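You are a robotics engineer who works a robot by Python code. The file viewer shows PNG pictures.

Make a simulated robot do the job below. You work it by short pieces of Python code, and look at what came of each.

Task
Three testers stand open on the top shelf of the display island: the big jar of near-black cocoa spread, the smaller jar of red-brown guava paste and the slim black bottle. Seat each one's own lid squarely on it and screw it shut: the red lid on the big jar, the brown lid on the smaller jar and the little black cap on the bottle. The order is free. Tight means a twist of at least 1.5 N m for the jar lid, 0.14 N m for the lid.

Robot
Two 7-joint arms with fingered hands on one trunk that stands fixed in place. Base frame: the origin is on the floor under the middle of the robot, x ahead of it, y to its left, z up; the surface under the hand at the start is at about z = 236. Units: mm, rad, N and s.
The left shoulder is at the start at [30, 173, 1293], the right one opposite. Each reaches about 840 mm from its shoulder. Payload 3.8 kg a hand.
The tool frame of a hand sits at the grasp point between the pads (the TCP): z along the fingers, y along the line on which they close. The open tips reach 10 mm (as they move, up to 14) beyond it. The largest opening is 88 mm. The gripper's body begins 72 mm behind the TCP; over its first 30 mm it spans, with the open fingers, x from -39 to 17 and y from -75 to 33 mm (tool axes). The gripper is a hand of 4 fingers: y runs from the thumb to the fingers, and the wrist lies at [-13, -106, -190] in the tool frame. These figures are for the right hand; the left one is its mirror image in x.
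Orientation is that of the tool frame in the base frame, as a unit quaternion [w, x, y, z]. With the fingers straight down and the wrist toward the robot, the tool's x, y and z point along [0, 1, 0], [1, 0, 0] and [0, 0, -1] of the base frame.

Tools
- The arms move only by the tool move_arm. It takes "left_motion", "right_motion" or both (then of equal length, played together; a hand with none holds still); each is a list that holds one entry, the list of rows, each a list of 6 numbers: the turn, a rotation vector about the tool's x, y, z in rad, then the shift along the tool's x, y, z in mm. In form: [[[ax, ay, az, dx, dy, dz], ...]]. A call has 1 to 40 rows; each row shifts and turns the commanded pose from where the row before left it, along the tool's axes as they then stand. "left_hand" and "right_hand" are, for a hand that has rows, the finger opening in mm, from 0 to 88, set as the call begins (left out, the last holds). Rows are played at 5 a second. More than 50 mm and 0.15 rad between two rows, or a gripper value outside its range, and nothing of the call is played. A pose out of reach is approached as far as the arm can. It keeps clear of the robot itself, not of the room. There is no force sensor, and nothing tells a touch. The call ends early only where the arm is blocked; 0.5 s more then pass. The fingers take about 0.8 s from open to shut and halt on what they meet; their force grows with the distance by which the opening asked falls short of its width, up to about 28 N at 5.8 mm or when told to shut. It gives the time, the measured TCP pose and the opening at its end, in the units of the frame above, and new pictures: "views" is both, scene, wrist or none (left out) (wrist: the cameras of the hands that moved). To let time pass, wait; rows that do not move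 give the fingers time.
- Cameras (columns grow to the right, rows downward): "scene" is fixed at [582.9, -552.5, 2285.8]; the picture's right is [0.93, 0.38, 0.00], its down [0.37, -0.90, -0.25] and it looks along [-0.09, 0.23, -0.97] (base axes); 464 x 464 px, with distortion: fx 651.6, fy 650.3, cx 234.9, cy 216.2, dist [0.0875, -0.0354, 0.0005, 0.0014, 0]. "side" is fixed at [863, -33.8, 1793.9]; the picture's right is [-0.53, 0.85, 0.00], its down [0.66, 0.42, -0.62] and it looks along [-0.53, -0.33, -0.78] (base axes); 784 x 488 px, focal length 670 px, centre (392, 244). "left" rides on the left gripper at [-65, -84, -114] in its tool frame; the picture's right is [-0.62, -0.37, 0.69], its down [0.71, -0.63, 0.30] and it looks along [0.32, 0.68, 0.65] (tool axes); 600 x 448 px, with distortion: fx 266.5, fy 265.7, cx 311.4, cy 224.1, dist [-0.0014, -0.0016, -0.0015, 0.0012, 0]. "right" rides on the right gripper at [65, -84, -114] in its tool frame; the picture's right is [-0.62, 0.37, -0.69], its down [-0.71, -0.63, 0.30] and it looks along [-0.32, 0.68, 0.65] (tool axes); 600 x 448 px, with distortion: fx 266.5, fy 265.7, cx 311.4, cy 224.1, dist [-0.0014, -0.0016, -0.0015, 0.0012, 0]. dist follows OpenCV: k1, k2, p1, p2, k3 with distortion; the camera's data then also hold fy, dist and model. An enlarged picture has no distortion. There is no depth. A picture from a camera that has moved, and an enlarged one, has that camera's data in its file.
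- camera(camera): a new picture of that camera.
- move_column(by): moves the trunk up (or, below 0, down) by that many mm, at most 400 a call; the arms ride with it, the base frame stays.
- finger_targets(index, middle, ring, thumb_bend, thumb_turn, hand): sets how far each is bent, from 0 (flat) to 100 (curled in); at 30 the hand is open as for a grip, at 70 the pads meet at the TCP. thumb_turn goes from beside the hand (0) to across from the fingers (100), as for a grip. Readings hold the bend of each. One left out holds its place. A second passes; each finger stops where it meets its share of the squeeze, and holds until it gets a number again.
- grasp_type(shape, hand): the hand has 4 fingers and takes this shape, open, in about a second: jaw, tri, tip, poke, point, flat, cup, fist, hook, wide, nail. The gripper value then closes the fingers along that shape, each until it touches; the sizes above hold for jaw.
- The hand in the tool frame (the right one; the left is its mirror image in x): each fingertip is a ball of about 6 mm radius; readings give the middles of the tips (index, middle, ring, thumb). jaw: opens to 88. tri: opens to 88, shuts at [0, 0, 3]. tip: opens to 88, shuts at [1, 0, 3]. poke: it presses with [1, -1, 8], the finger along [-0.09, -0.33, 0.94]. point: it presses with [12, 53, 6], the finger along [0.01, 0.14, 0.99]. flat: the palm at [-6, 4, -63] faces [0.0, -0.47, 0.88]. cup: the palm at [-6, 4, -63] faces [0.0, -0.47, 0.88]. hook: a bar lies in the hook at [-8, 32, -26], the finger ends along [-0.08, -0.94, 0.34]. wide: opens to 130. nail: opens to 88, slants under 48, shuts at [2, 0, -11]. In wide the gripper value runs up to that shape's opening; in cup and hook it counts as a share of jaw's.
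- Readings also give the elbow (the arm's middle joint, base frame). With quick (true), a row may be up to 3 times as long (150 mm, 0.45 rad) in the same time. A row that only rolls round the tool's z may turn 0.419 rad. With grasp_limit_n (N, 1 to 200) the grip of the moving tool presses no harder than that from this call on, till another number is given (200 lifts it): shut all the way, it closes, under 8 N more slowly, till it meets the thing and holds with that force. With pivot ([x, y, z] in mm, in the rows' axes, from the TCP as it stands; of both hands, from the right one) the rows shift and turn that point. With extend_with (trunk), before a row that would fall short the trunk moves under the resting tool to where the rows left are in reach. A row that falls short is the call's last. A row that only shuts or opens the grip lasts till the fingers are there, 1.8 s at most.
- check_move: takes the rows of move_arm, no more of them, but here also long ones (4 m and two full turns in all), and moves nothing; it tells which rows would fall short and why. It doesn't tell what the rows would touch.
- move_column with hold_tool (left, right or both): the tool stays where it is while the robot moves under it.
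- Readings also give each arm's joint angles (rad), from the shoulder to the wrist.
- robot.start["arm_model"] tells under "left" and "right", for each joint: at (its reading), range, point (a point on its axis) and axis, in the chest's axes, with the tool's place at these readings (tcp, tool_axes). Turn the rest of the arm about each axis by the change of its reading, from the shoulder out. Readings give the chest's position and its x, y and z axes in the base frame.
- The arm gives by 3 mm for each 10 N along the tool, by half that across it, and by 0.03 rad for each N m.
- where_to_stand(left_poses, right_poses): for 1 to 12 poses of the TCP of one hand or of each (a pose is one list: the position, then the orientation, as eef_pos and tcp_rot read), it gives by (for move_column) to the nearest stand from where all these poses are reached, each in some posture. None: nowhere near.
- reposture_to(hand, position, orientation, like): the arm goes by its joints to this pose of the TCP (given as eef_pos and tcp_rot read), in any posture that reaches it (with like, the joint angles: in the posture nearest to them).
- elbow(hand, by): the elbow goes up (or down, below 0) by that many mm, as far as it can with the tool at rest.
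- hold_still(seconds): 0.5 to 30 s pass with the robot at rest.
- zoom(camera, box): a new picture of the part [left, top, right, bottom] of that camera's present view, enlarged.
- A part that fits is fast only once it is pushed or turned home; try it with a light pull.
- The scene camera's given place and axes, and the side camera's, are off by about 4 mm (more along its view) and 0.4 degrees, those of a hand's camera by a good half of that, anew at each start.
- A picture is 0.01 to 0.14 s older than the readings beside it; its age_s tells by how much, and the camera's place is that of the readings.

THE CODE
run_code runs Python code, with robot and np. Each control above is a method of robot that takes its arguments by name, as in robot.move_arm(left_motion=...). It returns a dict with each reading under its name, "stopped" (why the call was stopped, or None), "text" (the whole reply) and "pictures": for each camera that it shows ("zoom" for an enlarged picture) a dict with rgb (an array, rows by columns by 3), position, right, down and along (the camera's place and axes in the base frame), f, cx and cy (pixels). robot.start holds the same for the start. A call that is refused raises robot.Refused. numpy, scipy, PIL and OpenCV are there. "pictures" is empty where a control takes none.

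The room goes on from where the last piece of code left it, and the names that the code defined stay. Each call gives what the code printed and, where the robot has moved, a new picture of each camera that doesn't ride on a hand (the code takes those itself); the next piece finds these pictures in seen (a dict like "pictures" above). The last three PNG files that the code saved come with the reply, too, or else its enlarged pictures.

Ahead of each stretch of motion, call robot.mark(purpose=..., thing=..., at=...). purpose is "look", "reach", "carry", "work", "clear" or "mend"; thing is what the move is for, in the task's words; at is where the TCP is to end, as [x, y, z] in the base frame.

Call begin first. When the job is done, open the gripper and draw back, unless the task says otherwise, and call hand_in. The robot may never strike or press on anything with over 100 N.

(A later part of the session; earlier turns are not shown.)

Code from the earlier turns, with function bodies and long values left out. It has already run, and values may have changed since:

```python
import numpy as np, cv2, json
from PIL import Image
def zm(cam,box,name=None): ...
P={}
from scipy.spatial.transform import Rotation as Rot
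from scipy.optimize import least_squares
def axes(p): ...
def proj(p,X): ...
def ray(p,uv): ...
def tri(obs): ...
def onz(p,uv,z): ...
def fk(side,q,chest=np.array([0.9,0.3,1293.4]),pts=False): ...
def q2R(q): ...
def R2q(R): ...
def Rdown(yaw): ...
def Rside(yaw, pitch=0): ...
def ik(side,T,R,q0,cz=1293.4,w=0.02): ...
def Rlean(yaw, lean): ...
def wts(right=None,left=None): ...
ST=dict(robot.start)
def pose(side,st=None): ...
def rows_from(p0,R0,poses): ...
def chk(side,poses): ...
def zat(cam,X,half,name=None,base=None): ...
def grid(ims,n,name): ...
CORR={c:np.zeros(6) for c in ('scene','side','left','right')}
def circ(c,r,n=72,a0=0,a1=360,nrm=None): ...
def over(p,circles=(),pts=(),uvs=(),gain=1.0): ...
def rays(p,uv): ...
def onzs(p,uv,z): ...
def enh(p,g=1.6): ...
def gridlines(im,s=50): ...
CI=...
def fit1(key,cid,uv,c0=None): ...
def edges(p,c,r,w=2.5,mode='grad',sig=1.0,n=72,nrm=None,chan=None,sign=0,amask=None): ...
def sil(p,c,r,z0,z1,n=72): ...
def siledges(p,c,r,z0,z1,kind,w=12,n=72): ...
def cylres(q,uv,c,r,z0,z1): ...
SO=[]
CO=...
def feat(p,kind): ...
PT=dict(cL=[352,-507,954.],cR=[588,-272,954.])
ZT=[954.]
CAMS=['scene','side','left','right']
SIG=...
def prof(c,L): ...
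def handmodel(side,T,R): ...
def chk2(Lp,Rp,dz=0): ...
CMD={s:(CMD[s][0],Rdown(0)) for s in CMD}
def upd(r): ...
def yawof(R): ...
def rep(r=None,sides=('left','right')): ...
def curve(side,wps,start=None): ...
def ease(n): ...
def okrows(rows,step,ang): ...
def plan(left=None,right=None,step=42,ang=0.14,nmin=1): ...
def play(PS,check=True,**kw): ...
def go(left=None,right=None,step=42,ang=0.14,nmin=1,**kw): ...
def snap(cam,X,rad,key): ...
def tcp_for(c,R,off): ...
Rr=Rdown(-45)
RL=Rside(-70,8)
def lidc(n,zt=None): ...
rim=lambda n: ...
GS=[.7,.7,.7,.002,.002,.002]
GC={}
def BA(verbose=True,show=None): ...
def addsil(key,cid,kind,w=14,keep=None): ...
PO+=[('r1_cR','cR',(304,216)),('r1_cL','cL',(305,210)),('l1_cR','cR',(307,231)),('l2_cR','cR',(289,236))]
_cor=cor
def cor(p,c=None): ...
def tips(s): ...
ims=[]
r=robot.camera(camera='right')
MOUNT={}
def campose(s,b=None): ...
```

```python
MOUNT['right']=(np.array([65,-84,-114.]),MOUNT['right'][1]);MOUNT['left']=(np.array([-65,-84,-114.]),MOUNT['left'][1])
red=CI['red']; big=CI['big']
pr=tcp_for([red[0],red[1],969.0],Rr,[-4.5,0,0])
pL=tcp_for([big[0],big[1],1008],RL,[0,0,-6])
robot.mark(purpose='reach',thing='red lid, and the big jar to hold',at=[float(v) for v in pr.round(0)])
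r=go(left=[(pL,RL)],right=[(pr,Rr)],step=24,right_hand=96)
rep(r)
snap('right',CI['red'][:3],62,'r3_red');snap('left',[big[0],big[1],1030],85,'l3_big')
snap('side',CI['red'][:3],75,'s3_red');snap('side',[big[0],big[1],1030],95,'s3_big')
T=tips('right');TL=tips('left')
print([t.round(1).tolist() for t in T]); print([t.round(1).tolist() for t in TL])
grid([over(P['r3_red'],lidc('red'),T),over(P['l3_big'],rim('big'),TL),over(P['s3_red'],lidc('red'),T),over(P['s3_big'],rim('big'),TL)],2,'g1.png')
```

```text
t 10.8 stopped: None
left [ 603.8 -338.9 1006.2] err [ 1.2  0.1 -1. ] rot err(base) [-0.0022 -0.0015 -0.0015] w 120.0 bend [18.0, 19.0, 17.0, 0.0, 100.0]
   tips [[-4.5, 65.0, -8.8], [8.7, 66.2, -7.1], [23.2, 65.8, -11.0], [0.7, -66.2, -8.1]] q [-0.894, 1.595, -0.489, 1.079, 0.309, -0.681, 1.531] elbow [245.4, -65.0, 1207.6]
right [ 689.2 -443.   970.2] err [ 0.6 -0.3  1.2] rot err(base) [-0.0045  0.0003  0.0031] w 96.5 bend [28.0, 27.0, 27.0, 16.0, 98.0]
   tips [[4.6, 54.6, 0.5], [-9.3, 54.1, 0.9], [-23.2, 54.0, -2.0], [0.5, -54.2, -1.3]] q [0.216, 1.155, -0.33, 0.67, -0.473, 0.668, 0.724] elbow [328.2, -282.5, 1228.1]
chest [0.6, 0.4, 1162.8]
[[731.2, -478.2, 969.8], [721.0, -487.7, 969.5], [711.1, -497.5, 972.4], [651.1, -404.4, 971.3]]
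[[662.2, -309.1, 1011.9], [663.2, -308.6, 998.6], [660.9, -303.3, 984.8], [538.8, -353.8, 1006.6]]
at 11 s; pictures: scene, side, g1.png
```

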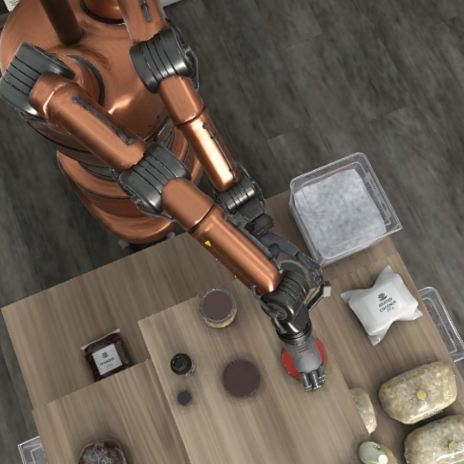

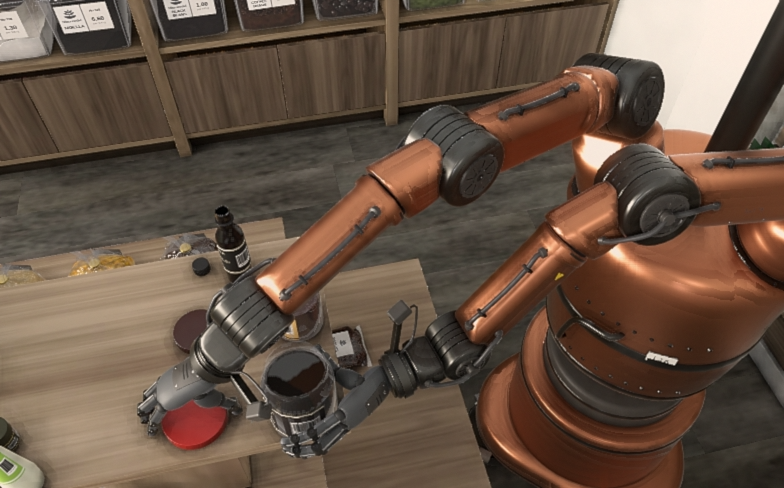

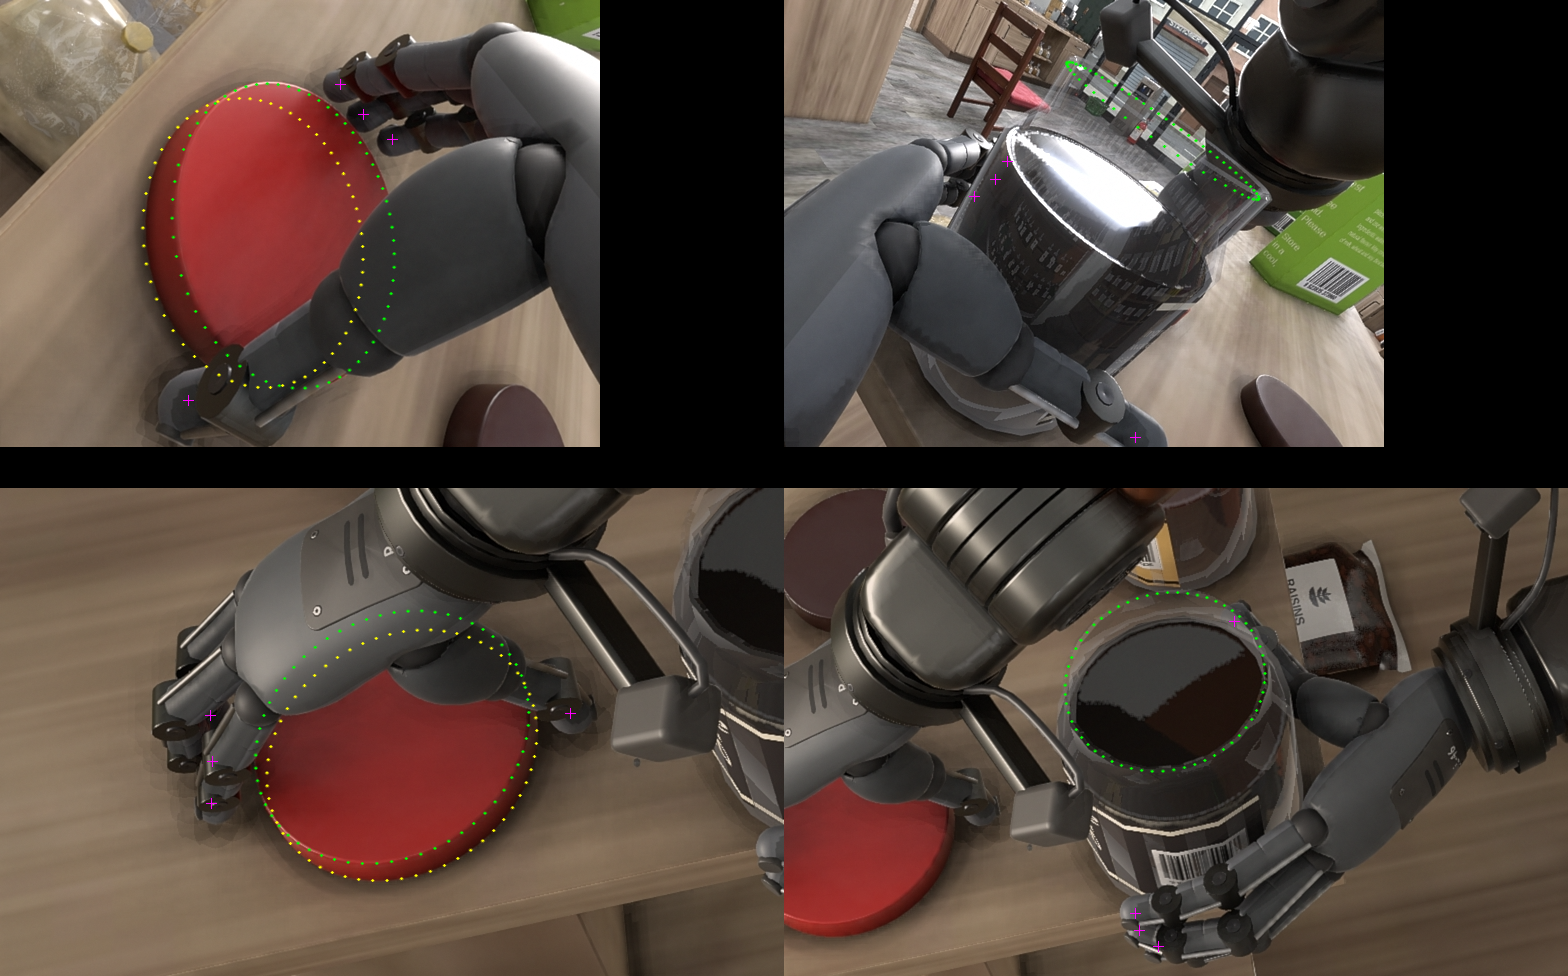

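```python
pr2=pr+[0,0,-1.3]
PS={'left':[CMD['left']]*4,'right':[(pr2,Rr)]*4}
r=play(PS,left_hand=0,right_hand=0)
rep(r)
snap('right',CI['red'][:3],62,'r4_red');snap('left',[big[0],big[1],1030],85,'l4_big')
snap('side',CI['red'][:3],75,'s4_red');snap('side',[big[0],big[1],1030],95,'s4_big')
T=tips('right');TL=tips('left')
print([t.round(1).tolist() for t in T]); print([t.round(1).tolist() for t in TL])
grid([over(P['r4_red'],lidc('red'),T),over(P['l4_big'],rim('big'),TL),over(P['s4_red'],lidc('red'),T),over(P['s4_big'],rim('big'),TL)],2,'g1.png')
```

```text
t 12.2 stopped: None
left [ 603.7 -337.  1007.4] err [1.1 2.  0.2] rot err(base) [-0.0041 -0.002   0.0005] w 92.1 bend [26.0, 32.0, 31.0, 8.0, 98.0]
   tips [[-6.0, 54.2, 0.5], [9.3, 46.8, 2.7], [22.6, 49.7, 0.6], [-0.1, -56.8, -2.4]] q [-0.892, 1.593, -0.489, 1.08, 0.307, -0.681, 1.532] elbow [243.7, -67.2, 1211.0]
right [ 688.4 -442.   968.6] err [-0.2  0.7  0.9] rot err(base) [-0.0045  0.0003  0.0031] w 77.2 bend [34.0, 37.0, 40.0, 35.0, 98.0]
   tips [[5.3, 43.9, 4.3], [-8.7, 42.2, 3.8], [-23.2, 39.1, 0.5], [-0.3, -50.8, 0.7]] q [0.216, 1.154, -0.333, 0.679, -0.475, 0.661, 0.728] elbow [327.9, -282.0, 1231.6]
chest [0.6, 0.9, 1162.9]
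[[723.3, -469.2, 964.4], [712.2, -477.9, 965.0], [699.8, -486.0, 968.3], [652.2, -406.4, 967.8]]
[[655.1, -319.7, 1013.3], [648.2, -322.3, 997.8], [649.6, -317.7, 984.9], [549.5, -354.2, 1007.8]]
at 12 s; pictures: scene, side, g1.png
```

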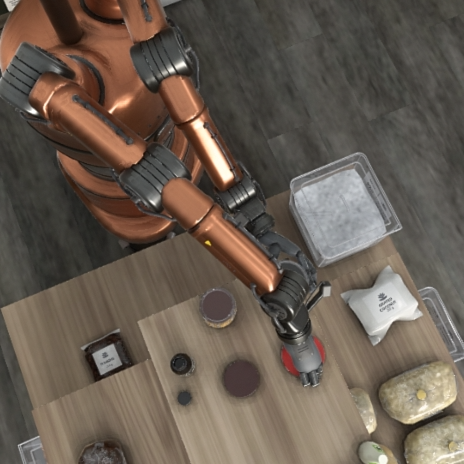

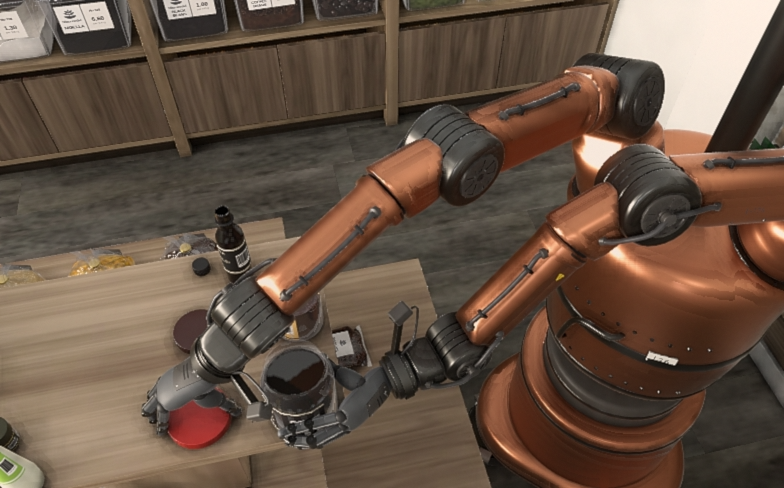

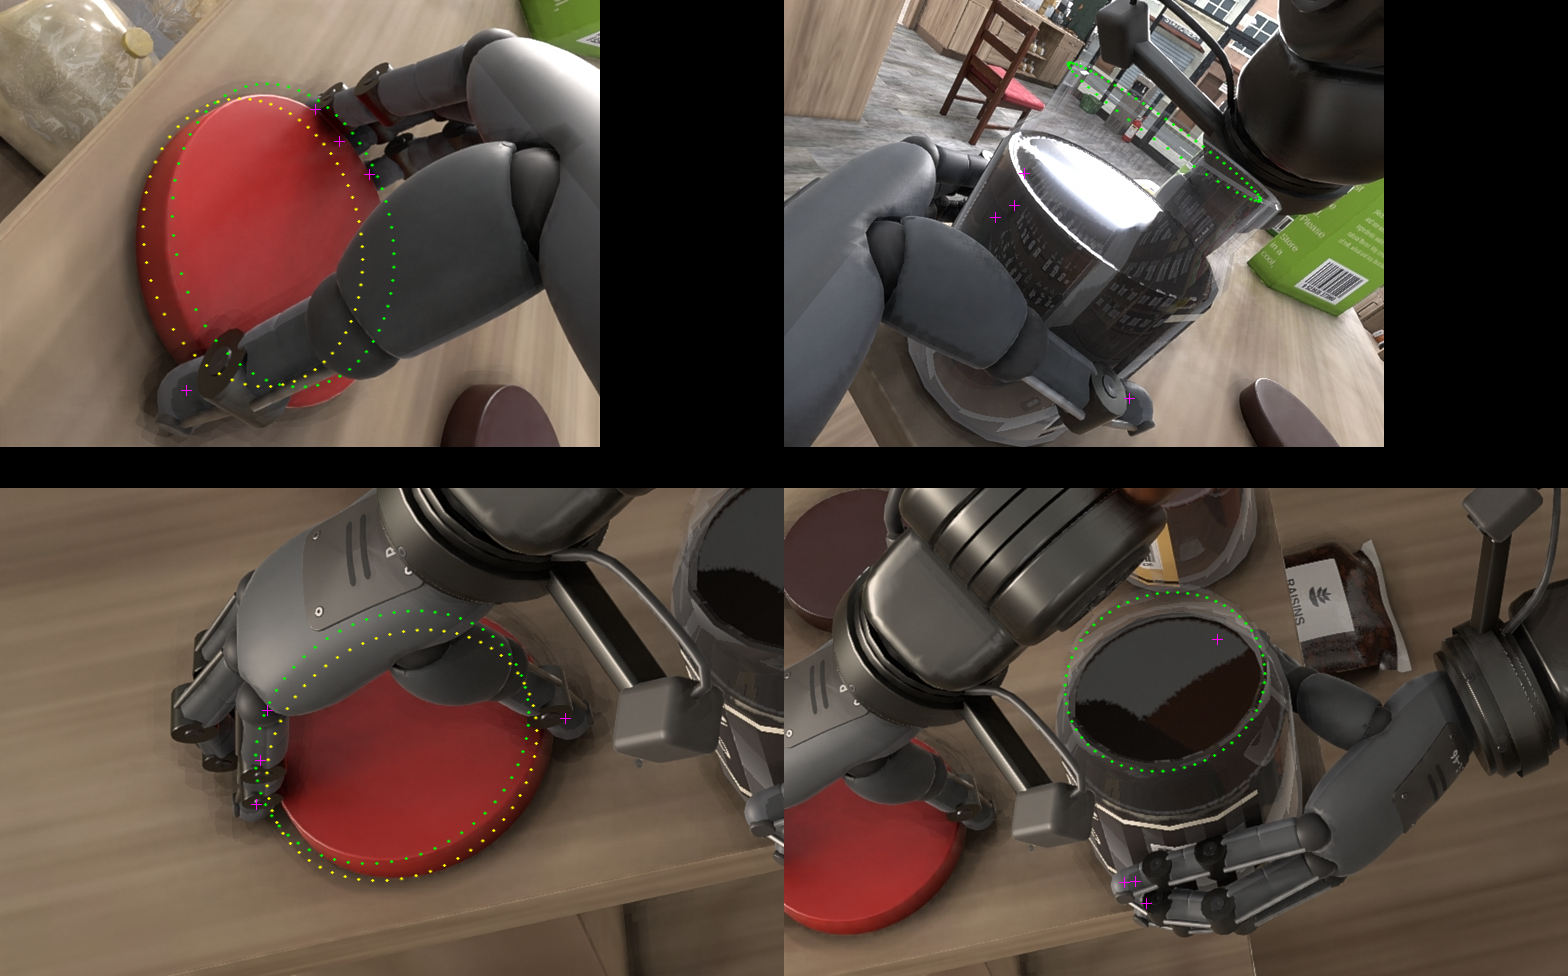

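```python
OFF=np.array([-4.5,-4.5,0])
R1=Rdown(55)
ph=tcp_for([big[0],big[1],1096],R1,OFF)
p0=CMD['right'][0]
Rw=[(p0+[0,-2,50],Rr),(p0+[-10,6,122],Rdown(-32)),((p0+ph)/2*[1,1,0]+[0,0,1113],Rdown(8)),(ph,R1)]
PS=plan(right=Rw,step=36)
for p,R in PS['right']:
    th=p+R@[0,-55,0]; cam=p+R@[65,-84,-114]
    print(p.round(0),round(yawof(R)),'thumb-big',np.linalg.norm(th[:2]-big[:2]).round(0),'lid-big',np.linalg.norm(p[:2]-big[:2]).round(0),'cam-big',np.linalg.norm(cam[:2]-big[:2]).round(0),cam[2].round(0))
print(robot.check_move(right_motion=[rows_from(*CMD['right'],PS['right'])])['text'])
```

```text
[ 689. -444.  977.] -45 thumb-big 86.0 lid-big 141.0 cam-big 75.0 1091.0
[ 689. -444.  997.] -45 thumb-big 87.0 lid-big 142.0 cam-big 76.0 1111.0
[ 688. -445. 1026.] -44 thumb-big 87.0 lid-big 142.0 cam-big 73.0 1140.0
[ 685. -442. 1061.] -40 thumb-big 85.0 lid-big 137.0 cam-big 62.0 1175.0
[ 680. -438. 1087.] -34 thumb-big 81.0 lid-big 131.0 cam-big 46.0 1201.0
[ 675. -433. 1094.] -27 thumb-big 79.0 lid-big 125.0 cam-big 30.0 1208.0
[ 671. -427. 1100.] -21 thumb-big 76.0 lid-big 117.0 cam-big 16.0 1214.0
[ 666. -420. 1104.] -16 thumb-big 73.0 lid-big 109.0 cam-big 3.0 1218.0
[ 661. -412. 1108.] -10 thumb-big 70.0 lid-big 100.0 cam-big 10.0 1222.0
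[ 656. -404. 1110.] -5 thumb-big 66.0 lid-big 90.0 cam-big 22.0 1224.0
[ 651. -396. 1112.] 0 thumb-big 63.0 lid-big 81.0 cam-big 33.0 1226.0
[ 646. -388. 1113.] 5 thumb-big 61.0 lid-big 72.0 cam-big 44.0 1227.0
[ 641. -381. 1113.] 11 thumb-big 60.0 lid-big 63.0 cam-big 54.0 1227.0
[ 636. -374. 1113.] 16 thumb-big 59.0 lid-big 55.0 cam-big 63.0 1227.0
[ 631. -368. 1112.] 22 thumb-big 58.0 lid-big 46.0 cam-big 71.0 1226.0
[ 626. -361. 1111.] 27 thumb-big 57.0 lid-big 37.0 cam-big 79.0 1225.0
[ 621. -354. 1109.] 33 thumb-big 56.0 lid-big 29.0 cam-big 86.0 1223.0
[ 616. -347. 1107.] 38 thumb-big 55.0 lid-big 20.0 cam-big 92.0 1221.0
[ 610. -340. 1104.] 44 thumb-big 54.0 lid-big 12.0 cam-big 98.0 1218.0
[ 605. -334. 1100.] 49 thumb-big 53.0 lid-big 4.0 cam-big 102.0 1214.0
[ 601. -329. 1098.] 53 thumb-big 51.0 lid-big 4.0 cam-big 105.0 1212.0
[ 599. -327. 1096.] 55 thumb-big 51.0 lid-big 6.0 cam-big 106.0 1210.0
every row is in reach
right fingertips at the last pose, as now bent (base frame): [[620.0, -288.0, 1093.0], [631.0, -298.0, 1094.0], [641.0, -308.0, 1097.0], [571.0, -368.0, 1096.0]]
at 12 s; pictures: scene, side
```

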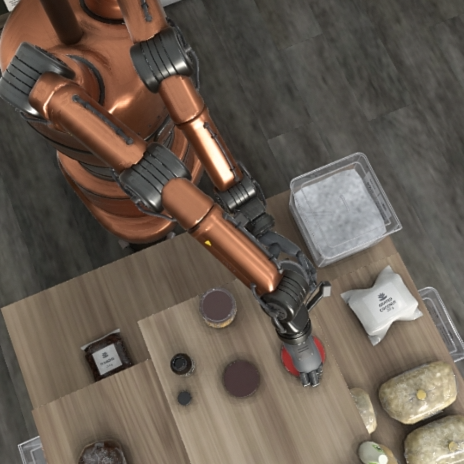

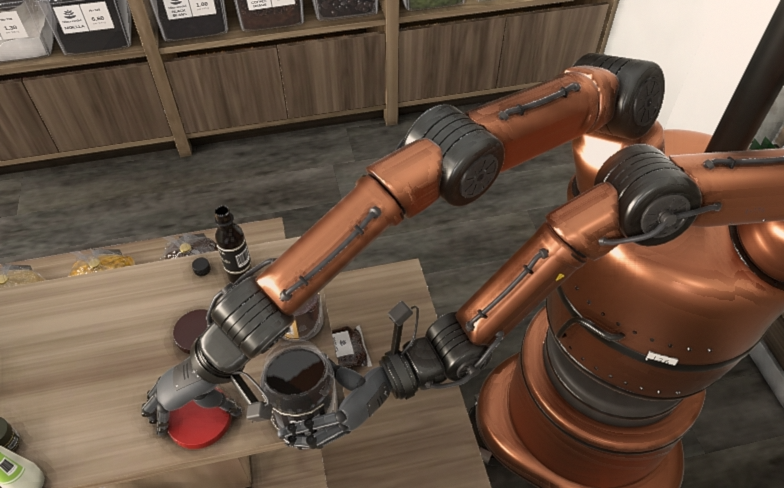

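```python
snap('side',[big[0],big[1],1050],62,'s4_rim')
robot.mark(purpose='carry',thing='red lid',at=[float(v) for v in ph.round(0)])
r=play(PS)
rep(r)
c=CMD['right'][0]+R1@OFF
snap('right',c,70,'r5');snap('left',[big[0],big[1],1075],62,'l5');snap('side',[big[0],big[1],1080],66,'s5');snap('scene',[big[0],big[1],1080],70,'c5')
T=tips('right')
L=[([c[0],c[1],c[2]+4],41.3),([c[0],c[1],c[2]-9.3],41.3)]+rim('big')
grid([over(P[k],L,T) for k in('r5','l5','s5','c5')],2,'g1.png')
grid([over(P['s4_rim'],rim('big')),enh(P['s4_rim'])],2,'g2.png')
```

```text
t 17.1 stopped: None
left [ 603.  -337.4 1006.8] err [ 0.4  1.6 -0.4] rot err(base) [-0.0045  0.0001 -0.0014] w 78.0 bend [31.0, 37.0, 38.0, 35.0, 97.0]
   tips [[-5.0, 48.2, 2.8], [9.1, 41.8, 3.1], [23.5, 41.6, -0.6], [0.5, -53.2, 0.4]] q [-0.894, 1.595, -0.487, 1.079, 0.309, -0.682, 1.531] elbow [243.8, -67.0, 1210.0]
right [ 598.5 -326.9 1097.5] err [-0.9  0.3  1.5] rot err(base) [-0.0026  0.005   0.0015] w 81.6 bend [37.0, 38.0, 41.0, 33.0, 98.0]
   tips [[5.1, 40.8, 3.9], [-9.2, 40.5, 3.6], [-22.5, 38.1, 0.2], [0.3, -48.8, 2.6]] q [0.616, 0.845, 0.621, 0.915, -0.197, 1.176, -1.218] elbow [253.2, -366.0, 1298.7]
chest [0.4, 0.4, 1163.1]
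at 17 s; pictures: scene, side, g1.png, g2.png
```

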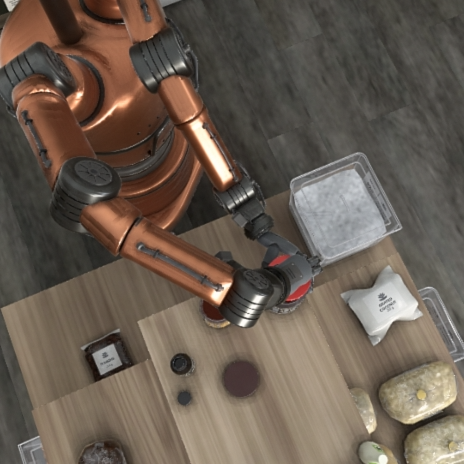

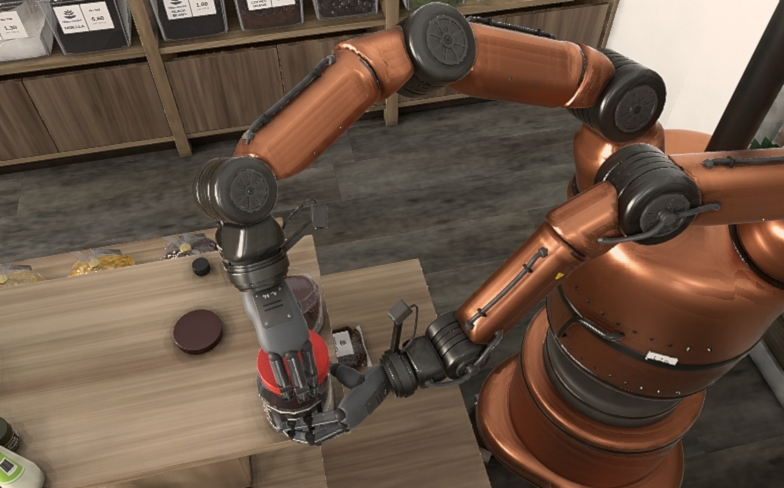

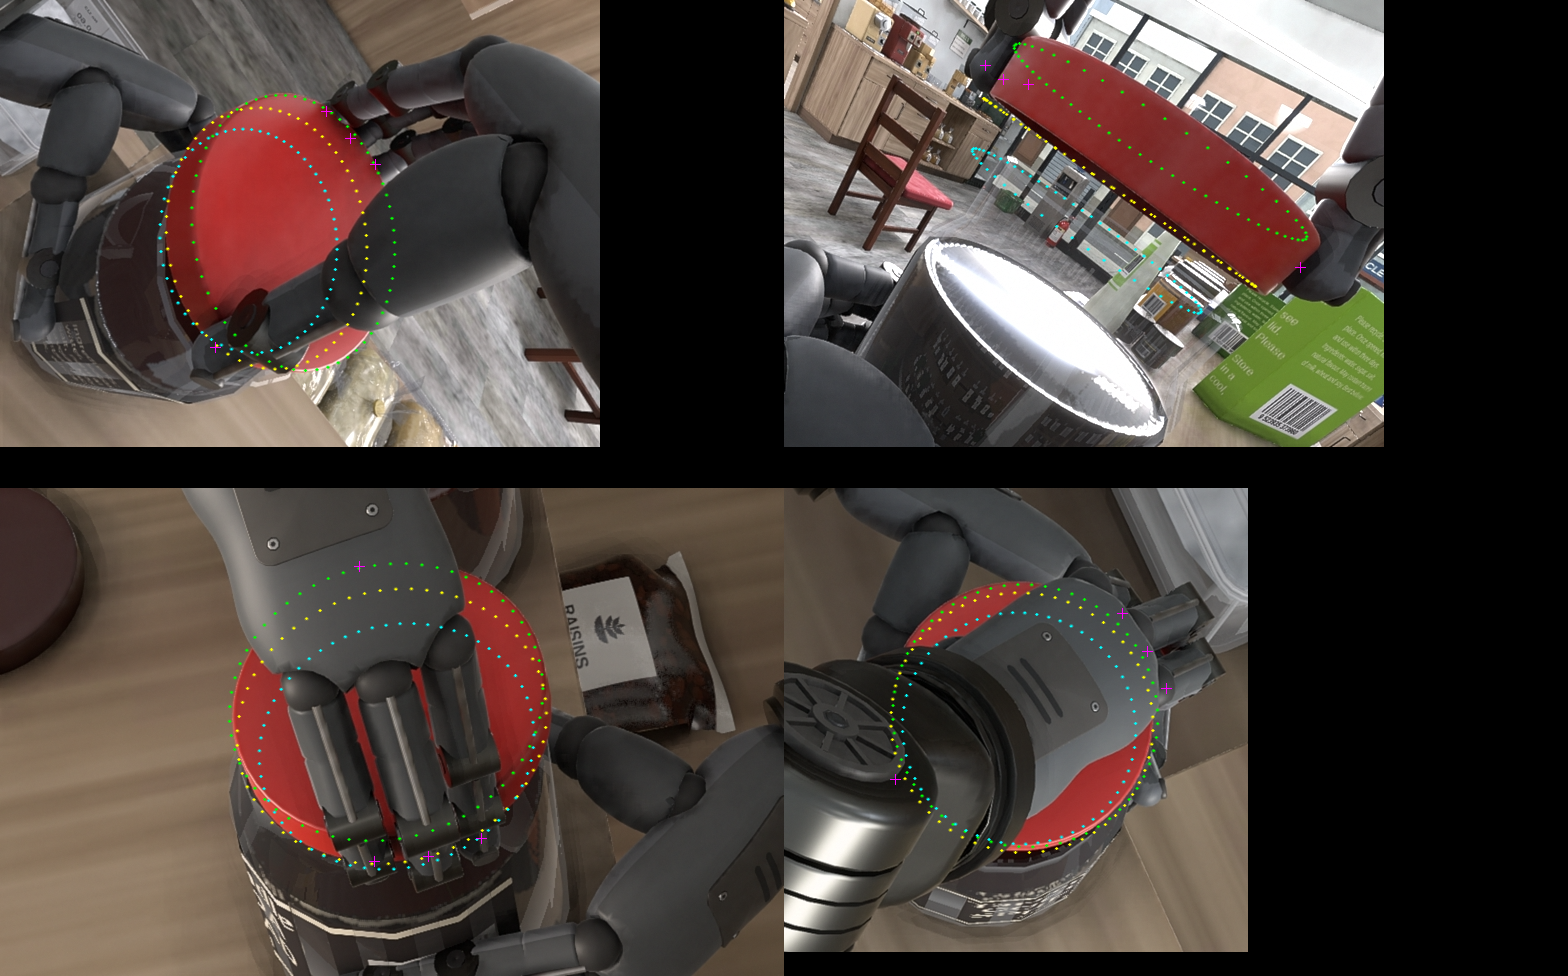

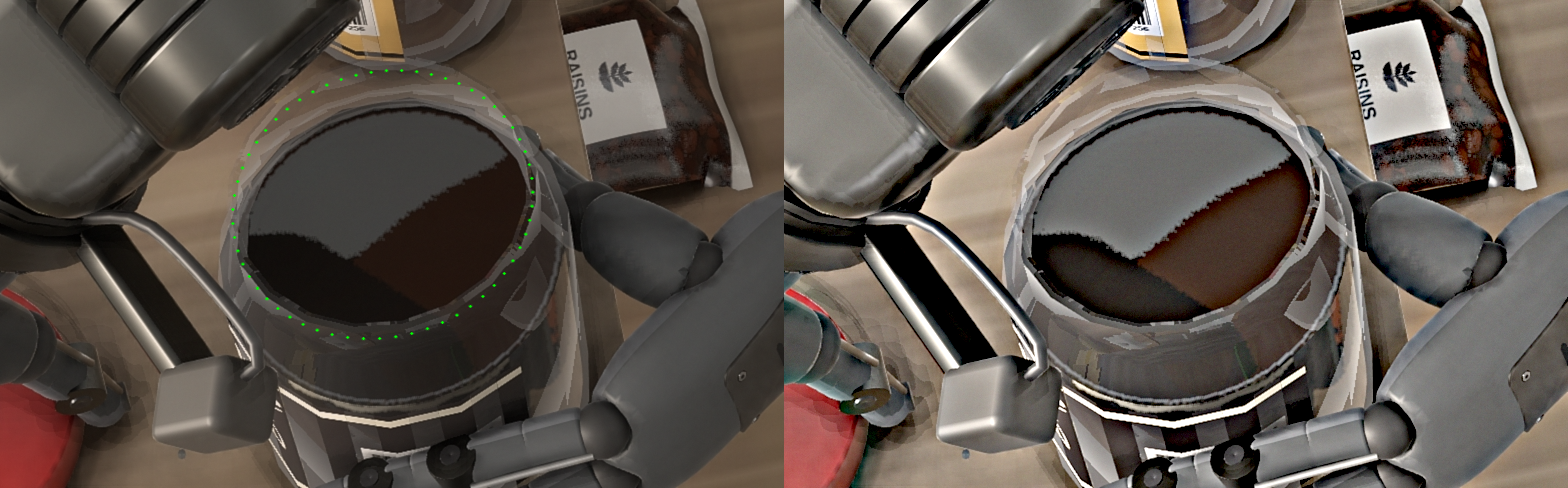

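```python
snap('left',[big[0],big[1],1055],62,'l5b');snap('side',[big[0],big[1],1030],70,'s5b');snap('right',[big[0],big[1],1035],62,'r5b');snap('scene',[big[0],big[1],1020],60,'c5b')
up=lambda im,f=2:cv2.resize(im,None,fx=f,fy=f,interpolation=cv2.INTER_CUBIC)
Image.fromarray(up(P['l5b']['rgb'])).save('g1.png')
Image.fromarray(up(enh(P['r5b'],1.4))).save('g2.png')
Image.fromarray(up(enh(P['s5b'],1.4))).save('g3.png')
```

```text
at 17 s; pictures: g1.png, g2.png, g3.png
```

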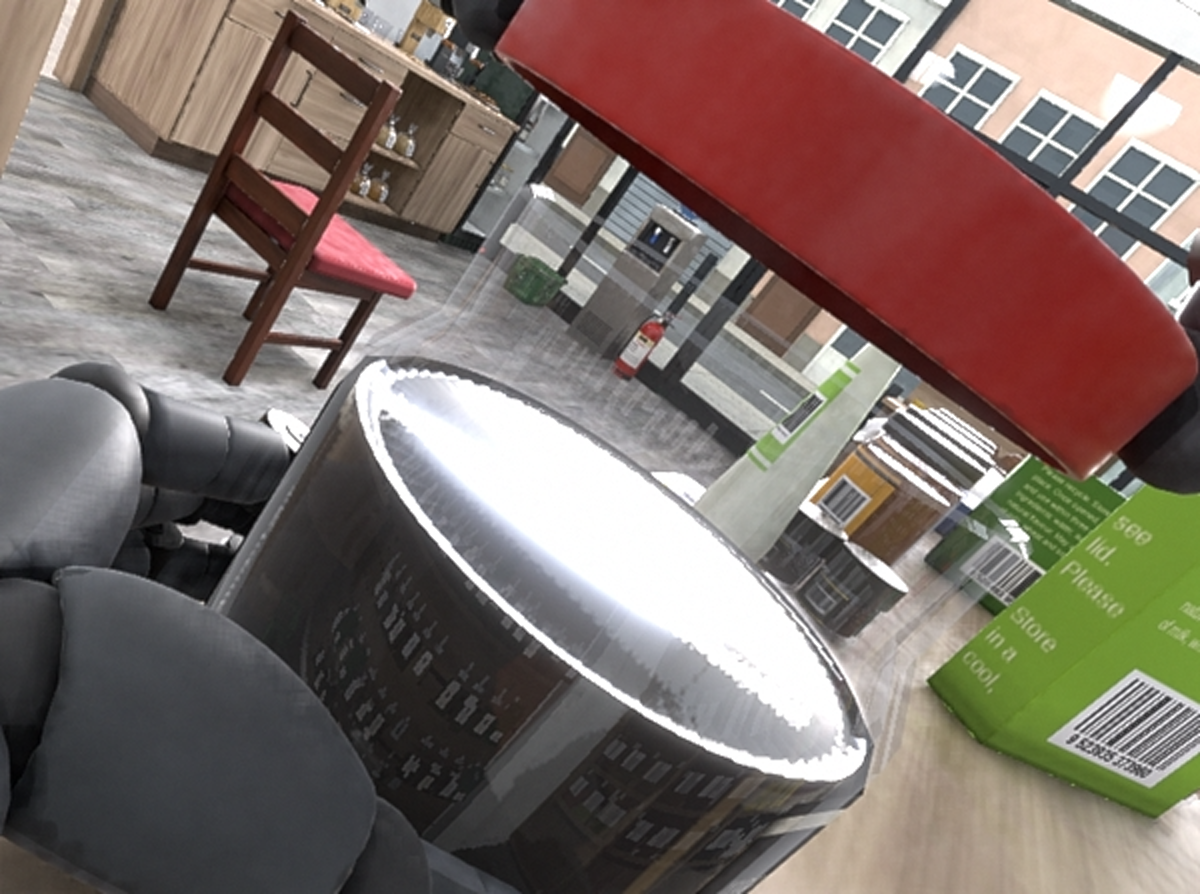

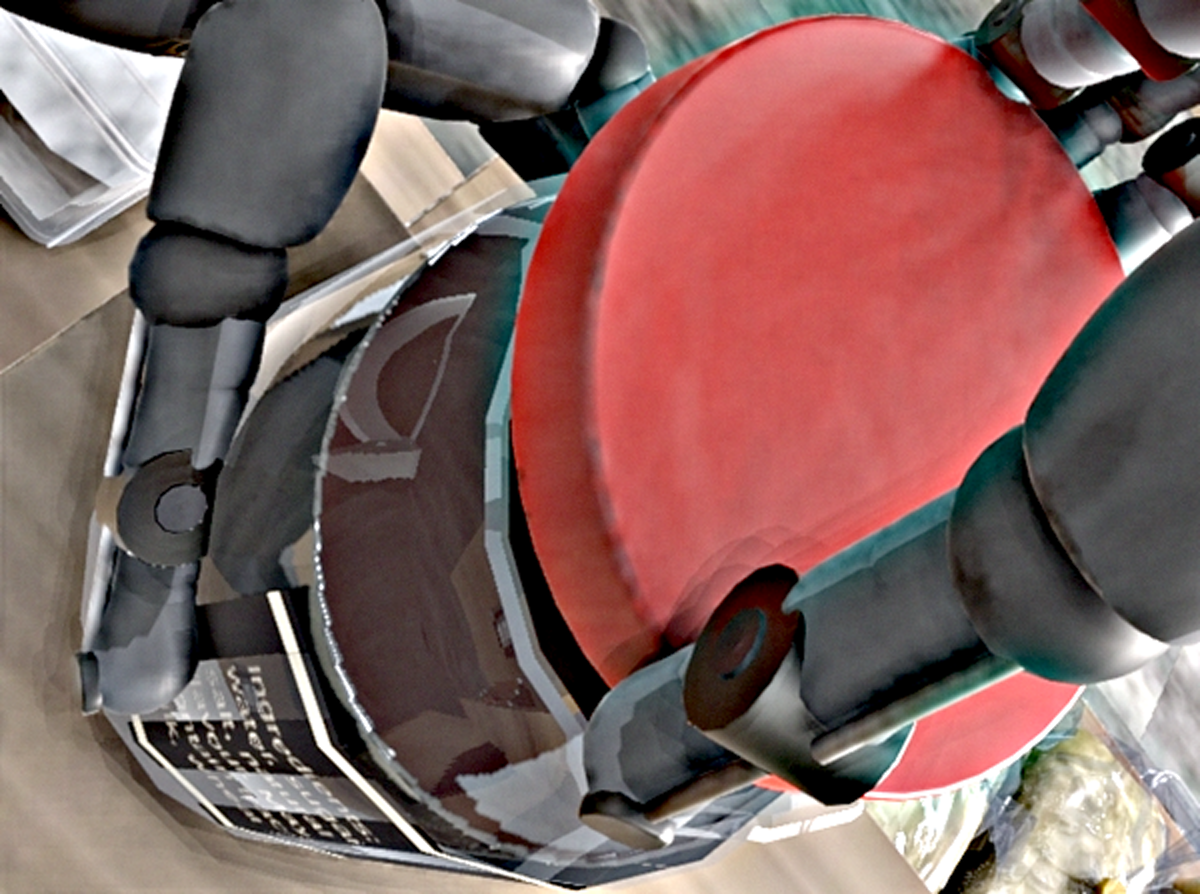

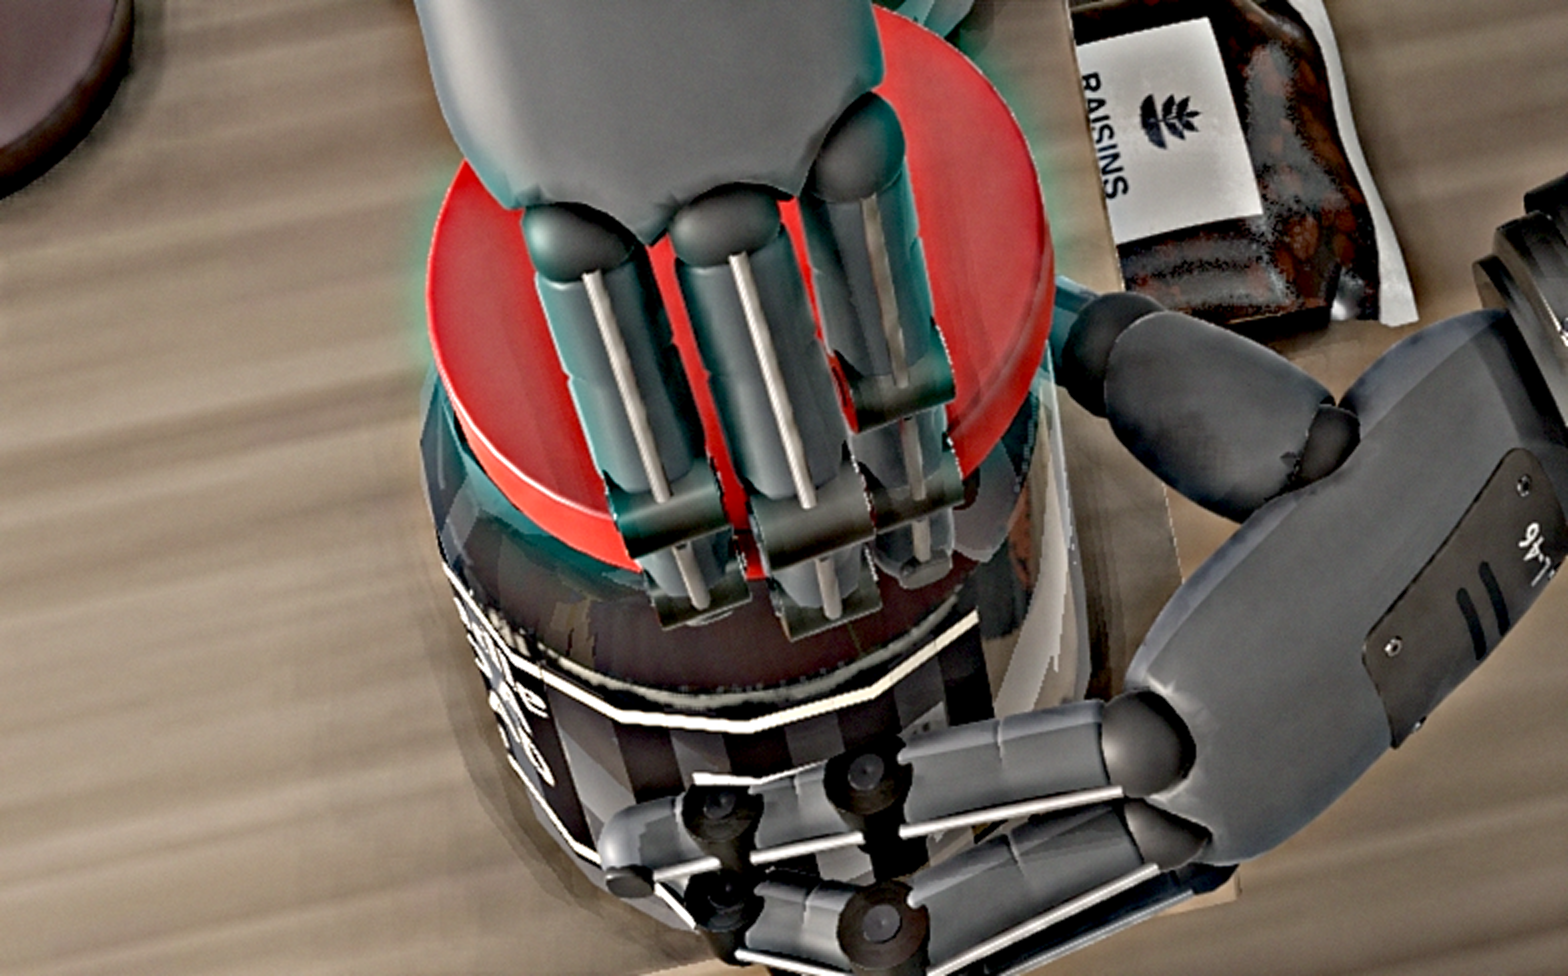

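```python
def oncyl(p,uv,c,r):
    q=cor(p);d=rays(q,uv);o=np.array(q['position']);out=[]
    for v in d:
        a=v[:2]@v[:2];e=o[:2]-c[:2];b=2*v[:2]@e;cc=e@e-r*r;t=(-b-np.sqrt(max(b*b-4*a*cc,0)))/2/a;out.append(o+t*v)
    return np.array(out)
bef=np.array([(497,316),(447,349),(378,365),(312,358),(258,326)],float);aft=np.array([(976,617),(875,692),(750,726),(622,716),(515,660)])/2
X=oncyl(P['sd_big'],bef,np.array(big),45.3);print(X.round(1))
zl=X[:4,2].mean();A=onzs(cor(P['sd_big']),bef,zl);B=onzs(cor(P['s5b']),aft,zl);print((B-A).round(1))
def rigid(A,B,c):
    f=lambda v:((A[:,:2]-c)@np.array([[np.cos(v[2]),np.sin(v[2])],[-np.sin(v[2]),np.cos(v[2])]])+c+v[:2]-B[:,:2]).ravel()
    s=least_squares(f,[0,0,0]);return s.x[:2].round(1),np.degrees(s.x[2]).round(1),np.abs(s.fun).max().round(2)
print('shift,turn',rigid(A,B,np.array(big[:2])))
def axres(q,uv,c,n,r,h0,h1):
    # signed distance of rays to a cylinder with axis n through c, from h0 to h1
    n=np.array(n,float);n/=np.linalg.norm(n); v=np.cross(n,[0,0,1]); s=np.linalg.norm(v)
    Rm=Rot.from_rotvec(v/s*np.arctan2(s,n[2])).as_matrix() if s>1e-9 else np.eye(3)
    d=rays(q,uv)@Rm.T; d/=np.linalg.norm(d,axis=1)[:,None]; o=Rm@(np.array(q['position'])-c)
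    # in the image: signed distance to the convex hull of both projected circles
    pts=np.vstack([circ([0,0,h],r,240) for h in {h0,h1}])@Rm+c
    U=proj(q,pts); hull=cv2.convexHull((U*64).astype(np.float32))[:,0].astype(float)/64
    a=hull;b=np.roll(hull,-1,0);e=b-a;nr=np.stack([e[:,1],-e[:,0]],1);nr/=np.linalg.norm(nr,axis=1)[:,None]+1e-12
    nr*=np.sign(((a-a.mean(0))*nr).sum(1))[:,None]
    dist=((np.array(uv,float)[:,None,:]-a[None])*nr[None]).sum(2).max(1)
    return dist*((c-q['position'])@q['along'])/q['f']
def fitax(obs,c0,n0=(0,0),free=(1,1,1,1,1),fs=0.3,r0=None):
    # obs: (key,uv,r,h0,h1)
    x0=np.r_[c0,n0,0.]; fr=np.array(list(free)+[r0 is not None],bool); Q={o[0]:cor(P[o[0]]) for o in obs}
    def f(v,det=False):
        x=x0.copy();x[fr]+=v; R=[axres(Q[k],uv,x[:3],[x[3]/100,x[4]/100,1],r+x[5],h0,h1) for k,uv,r,h0,h1 in obs]
        return (x,[(o[0],round(float(np.median(abs(e))),2),round(float(np.median(e)),2)) for o,e in zip(obs,R)]) if det else np.concatenate(R)
    def jac(v):
        return np.stack([(f(v+0.05*e)-f(v-0.05*e))/0.1 for e in np.eye(len(v))],1)
    s=least_squares(f,np.zeros(fr.sum()),jac=jac,loss='soft_l1',f_scale=fs); x,d=f(s.x,True); return x.round(2),d
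# surface ring: bright meniscus line
l5=np.array([(375,368),(363,400),(385,465),(430,530),(500,605),(580,668),(660,722),(740,759),(810,773),(855,762),(845,705),(790,615),(600,455),(520,405),(440,372)])/2
r5=np.array([(470,232),(420,270),(380,318),(345,380),(322,460),(317,540),(327,630),(355,700),(400,770),(470,828)])/2
s5=np.array([(560,655),(620,684),(700,700),(780,697),(850,670),(920,630)])/2
for free in ((1,1,1,0,0),(1,1,1,1,1)):
    print(fitax([('l5b',l5,41.5,0,0),('r5b',r5,41.5,0,0),('s5b',s5,41.5,0,0)],[597,-336,1045],free=free,r0=1))
# the same ring before the grip
l3=np.array([(1013-784,137),(1012-784,155),(1035-784,192),(1075-784,235),(1120-784,268),(1165-784,283),(1196-784,276)])
sb=np.array([(270,322),(320,342),(370,347),(420,338),(470,313),(510,272),(530,225)])
r1=np.array([(178,153),(152,170),(145,205),(160,260),(195,315),(240,356),(285,373),(320,357),(329,315)])
print(fitax([('l3_big',l3,41.5,0,0),('sd_big',sb,41.5,0,0),('r1_big',r1,41.5,0,0)],[600,-333,1045],free=(1,1,1,0,0),r0=1))
c=CMD['right'][0]+R1@OFF
obs=[];ims=[]
def rededge(key,c,r,h0,h1,w=16,kind='red',thr=None):
    p=P[key];uv=siledges(p,c,r,c[2]+h0,c[2]+h1,kind,w=w,n=120)
    return uv
for k in('r5','l5','s5','c5'):
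    uv=rededge(k,c,41.3,-9.3,4); obs.append((k,uv,41.3,-13.3,0))
x,d=fitax(obs,c+[0,0,4],fs=0.15);print(x,d)
lid=x
def axc(x,r,h): 
    n=np.array([x[3]/100,x[4]/100,1]);n/=np.linalg.norm(n);return (x[:3]+h*n,r,n)
grid([over(P[k],[axc(x,41.3,0),axc(x,41.3,-13.3)],uvs=uv) for k,uv,*_ in obs],2,'g1.png')
```

```text
[[ 608.3 -288.8 1038.1]
 [ 623.5 -294.4 1038.8]
 [ 637.3 -306.9 1039.7]
 [ 644.8 -323.6 1038.4]
 [ 645.  -342.  1037.6]]
[[-4.2 -7.4  0. ]
 [-2.5 -6.9  0. ]
 [-2.8 -5.6  0. ]
 [-2.4 -5.2  0. ]
 [-1.5 -5.   0. ]]
shift,turn (array([-1.6, -7.5]), np.float64(2.8), np.float64(0.96))
(array([ 6.00030e+02, -3.41230e+02,  1.04413e+03,  0.00000e+00,
        0.00000e+00,  5.40000e-01]), [('l5b', 0.83, -0.23), ('r5b', 0.13, -0.09), ('s5b', 0.74, 0.74)])
(array([ 5.99770e+02, -3.41230e+02,  1.04381e+03,  2.26000e+00,
        8.50000e-01,  5.10000e-01]), [('l5b', 0.47, 0.08), ('r5b', 0.08, -0.08), ('s5b', 0.59, 0.42)])
(array([ 6.01040e+02, -3.33200e+02,  1.04463e+03,  0.00000e+00,
        0.00000e+00,  5.90000e-01]), [('l3_big', 1.5, -0.92), ('sd_big', 0.18, 0.09), ('r1_big', 0.63, 0.21)])
[ 599.51 -333.58 1100.63    1.96   -3.65    0.  ] [('r5', 0.68, -0.27), ('l5', 0.17, -0.0), ('s5', 0.66, 0.23), ('c5', 1.12, 0.24)]
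at 17 s; pictures: g1.png
```

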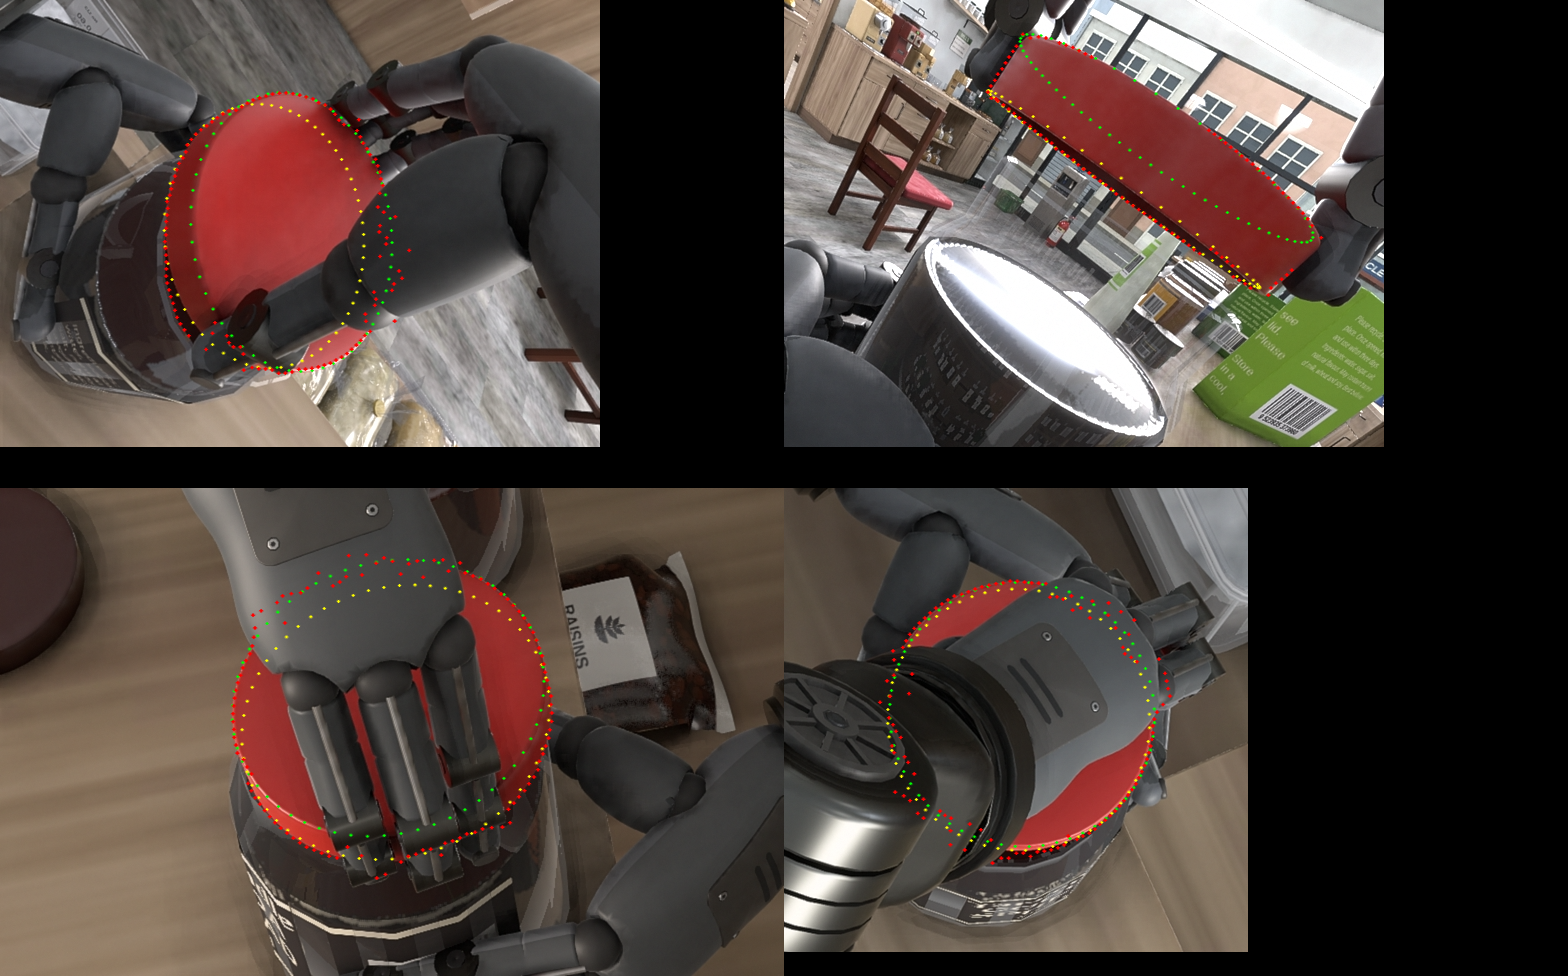

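```python
J=np.array([599.4,-341.2,1074.9])
L=[(J,38.3),(J-[0,0,12],38.3),(J-[0,0,30.5],42)]
def over2(p,circles=(),f=2,pts=(),e=False):
    q=dict(p);q['rgb']=up(enh(p,1.3) if e else p['rgb'],f)
    for k in('f','fy','cx','cy'):
        if k in q:q[k]=q[k]*f
    return over(q,circles,pts)
Image.fromarray(over2(P['l5b'],L)).save('g1.png')
Image.fromarray(over2(P['r5b'],L,e=True)).save('g2.png')
```

```text
at 17 s; pictures: g1.png, g2.png
```

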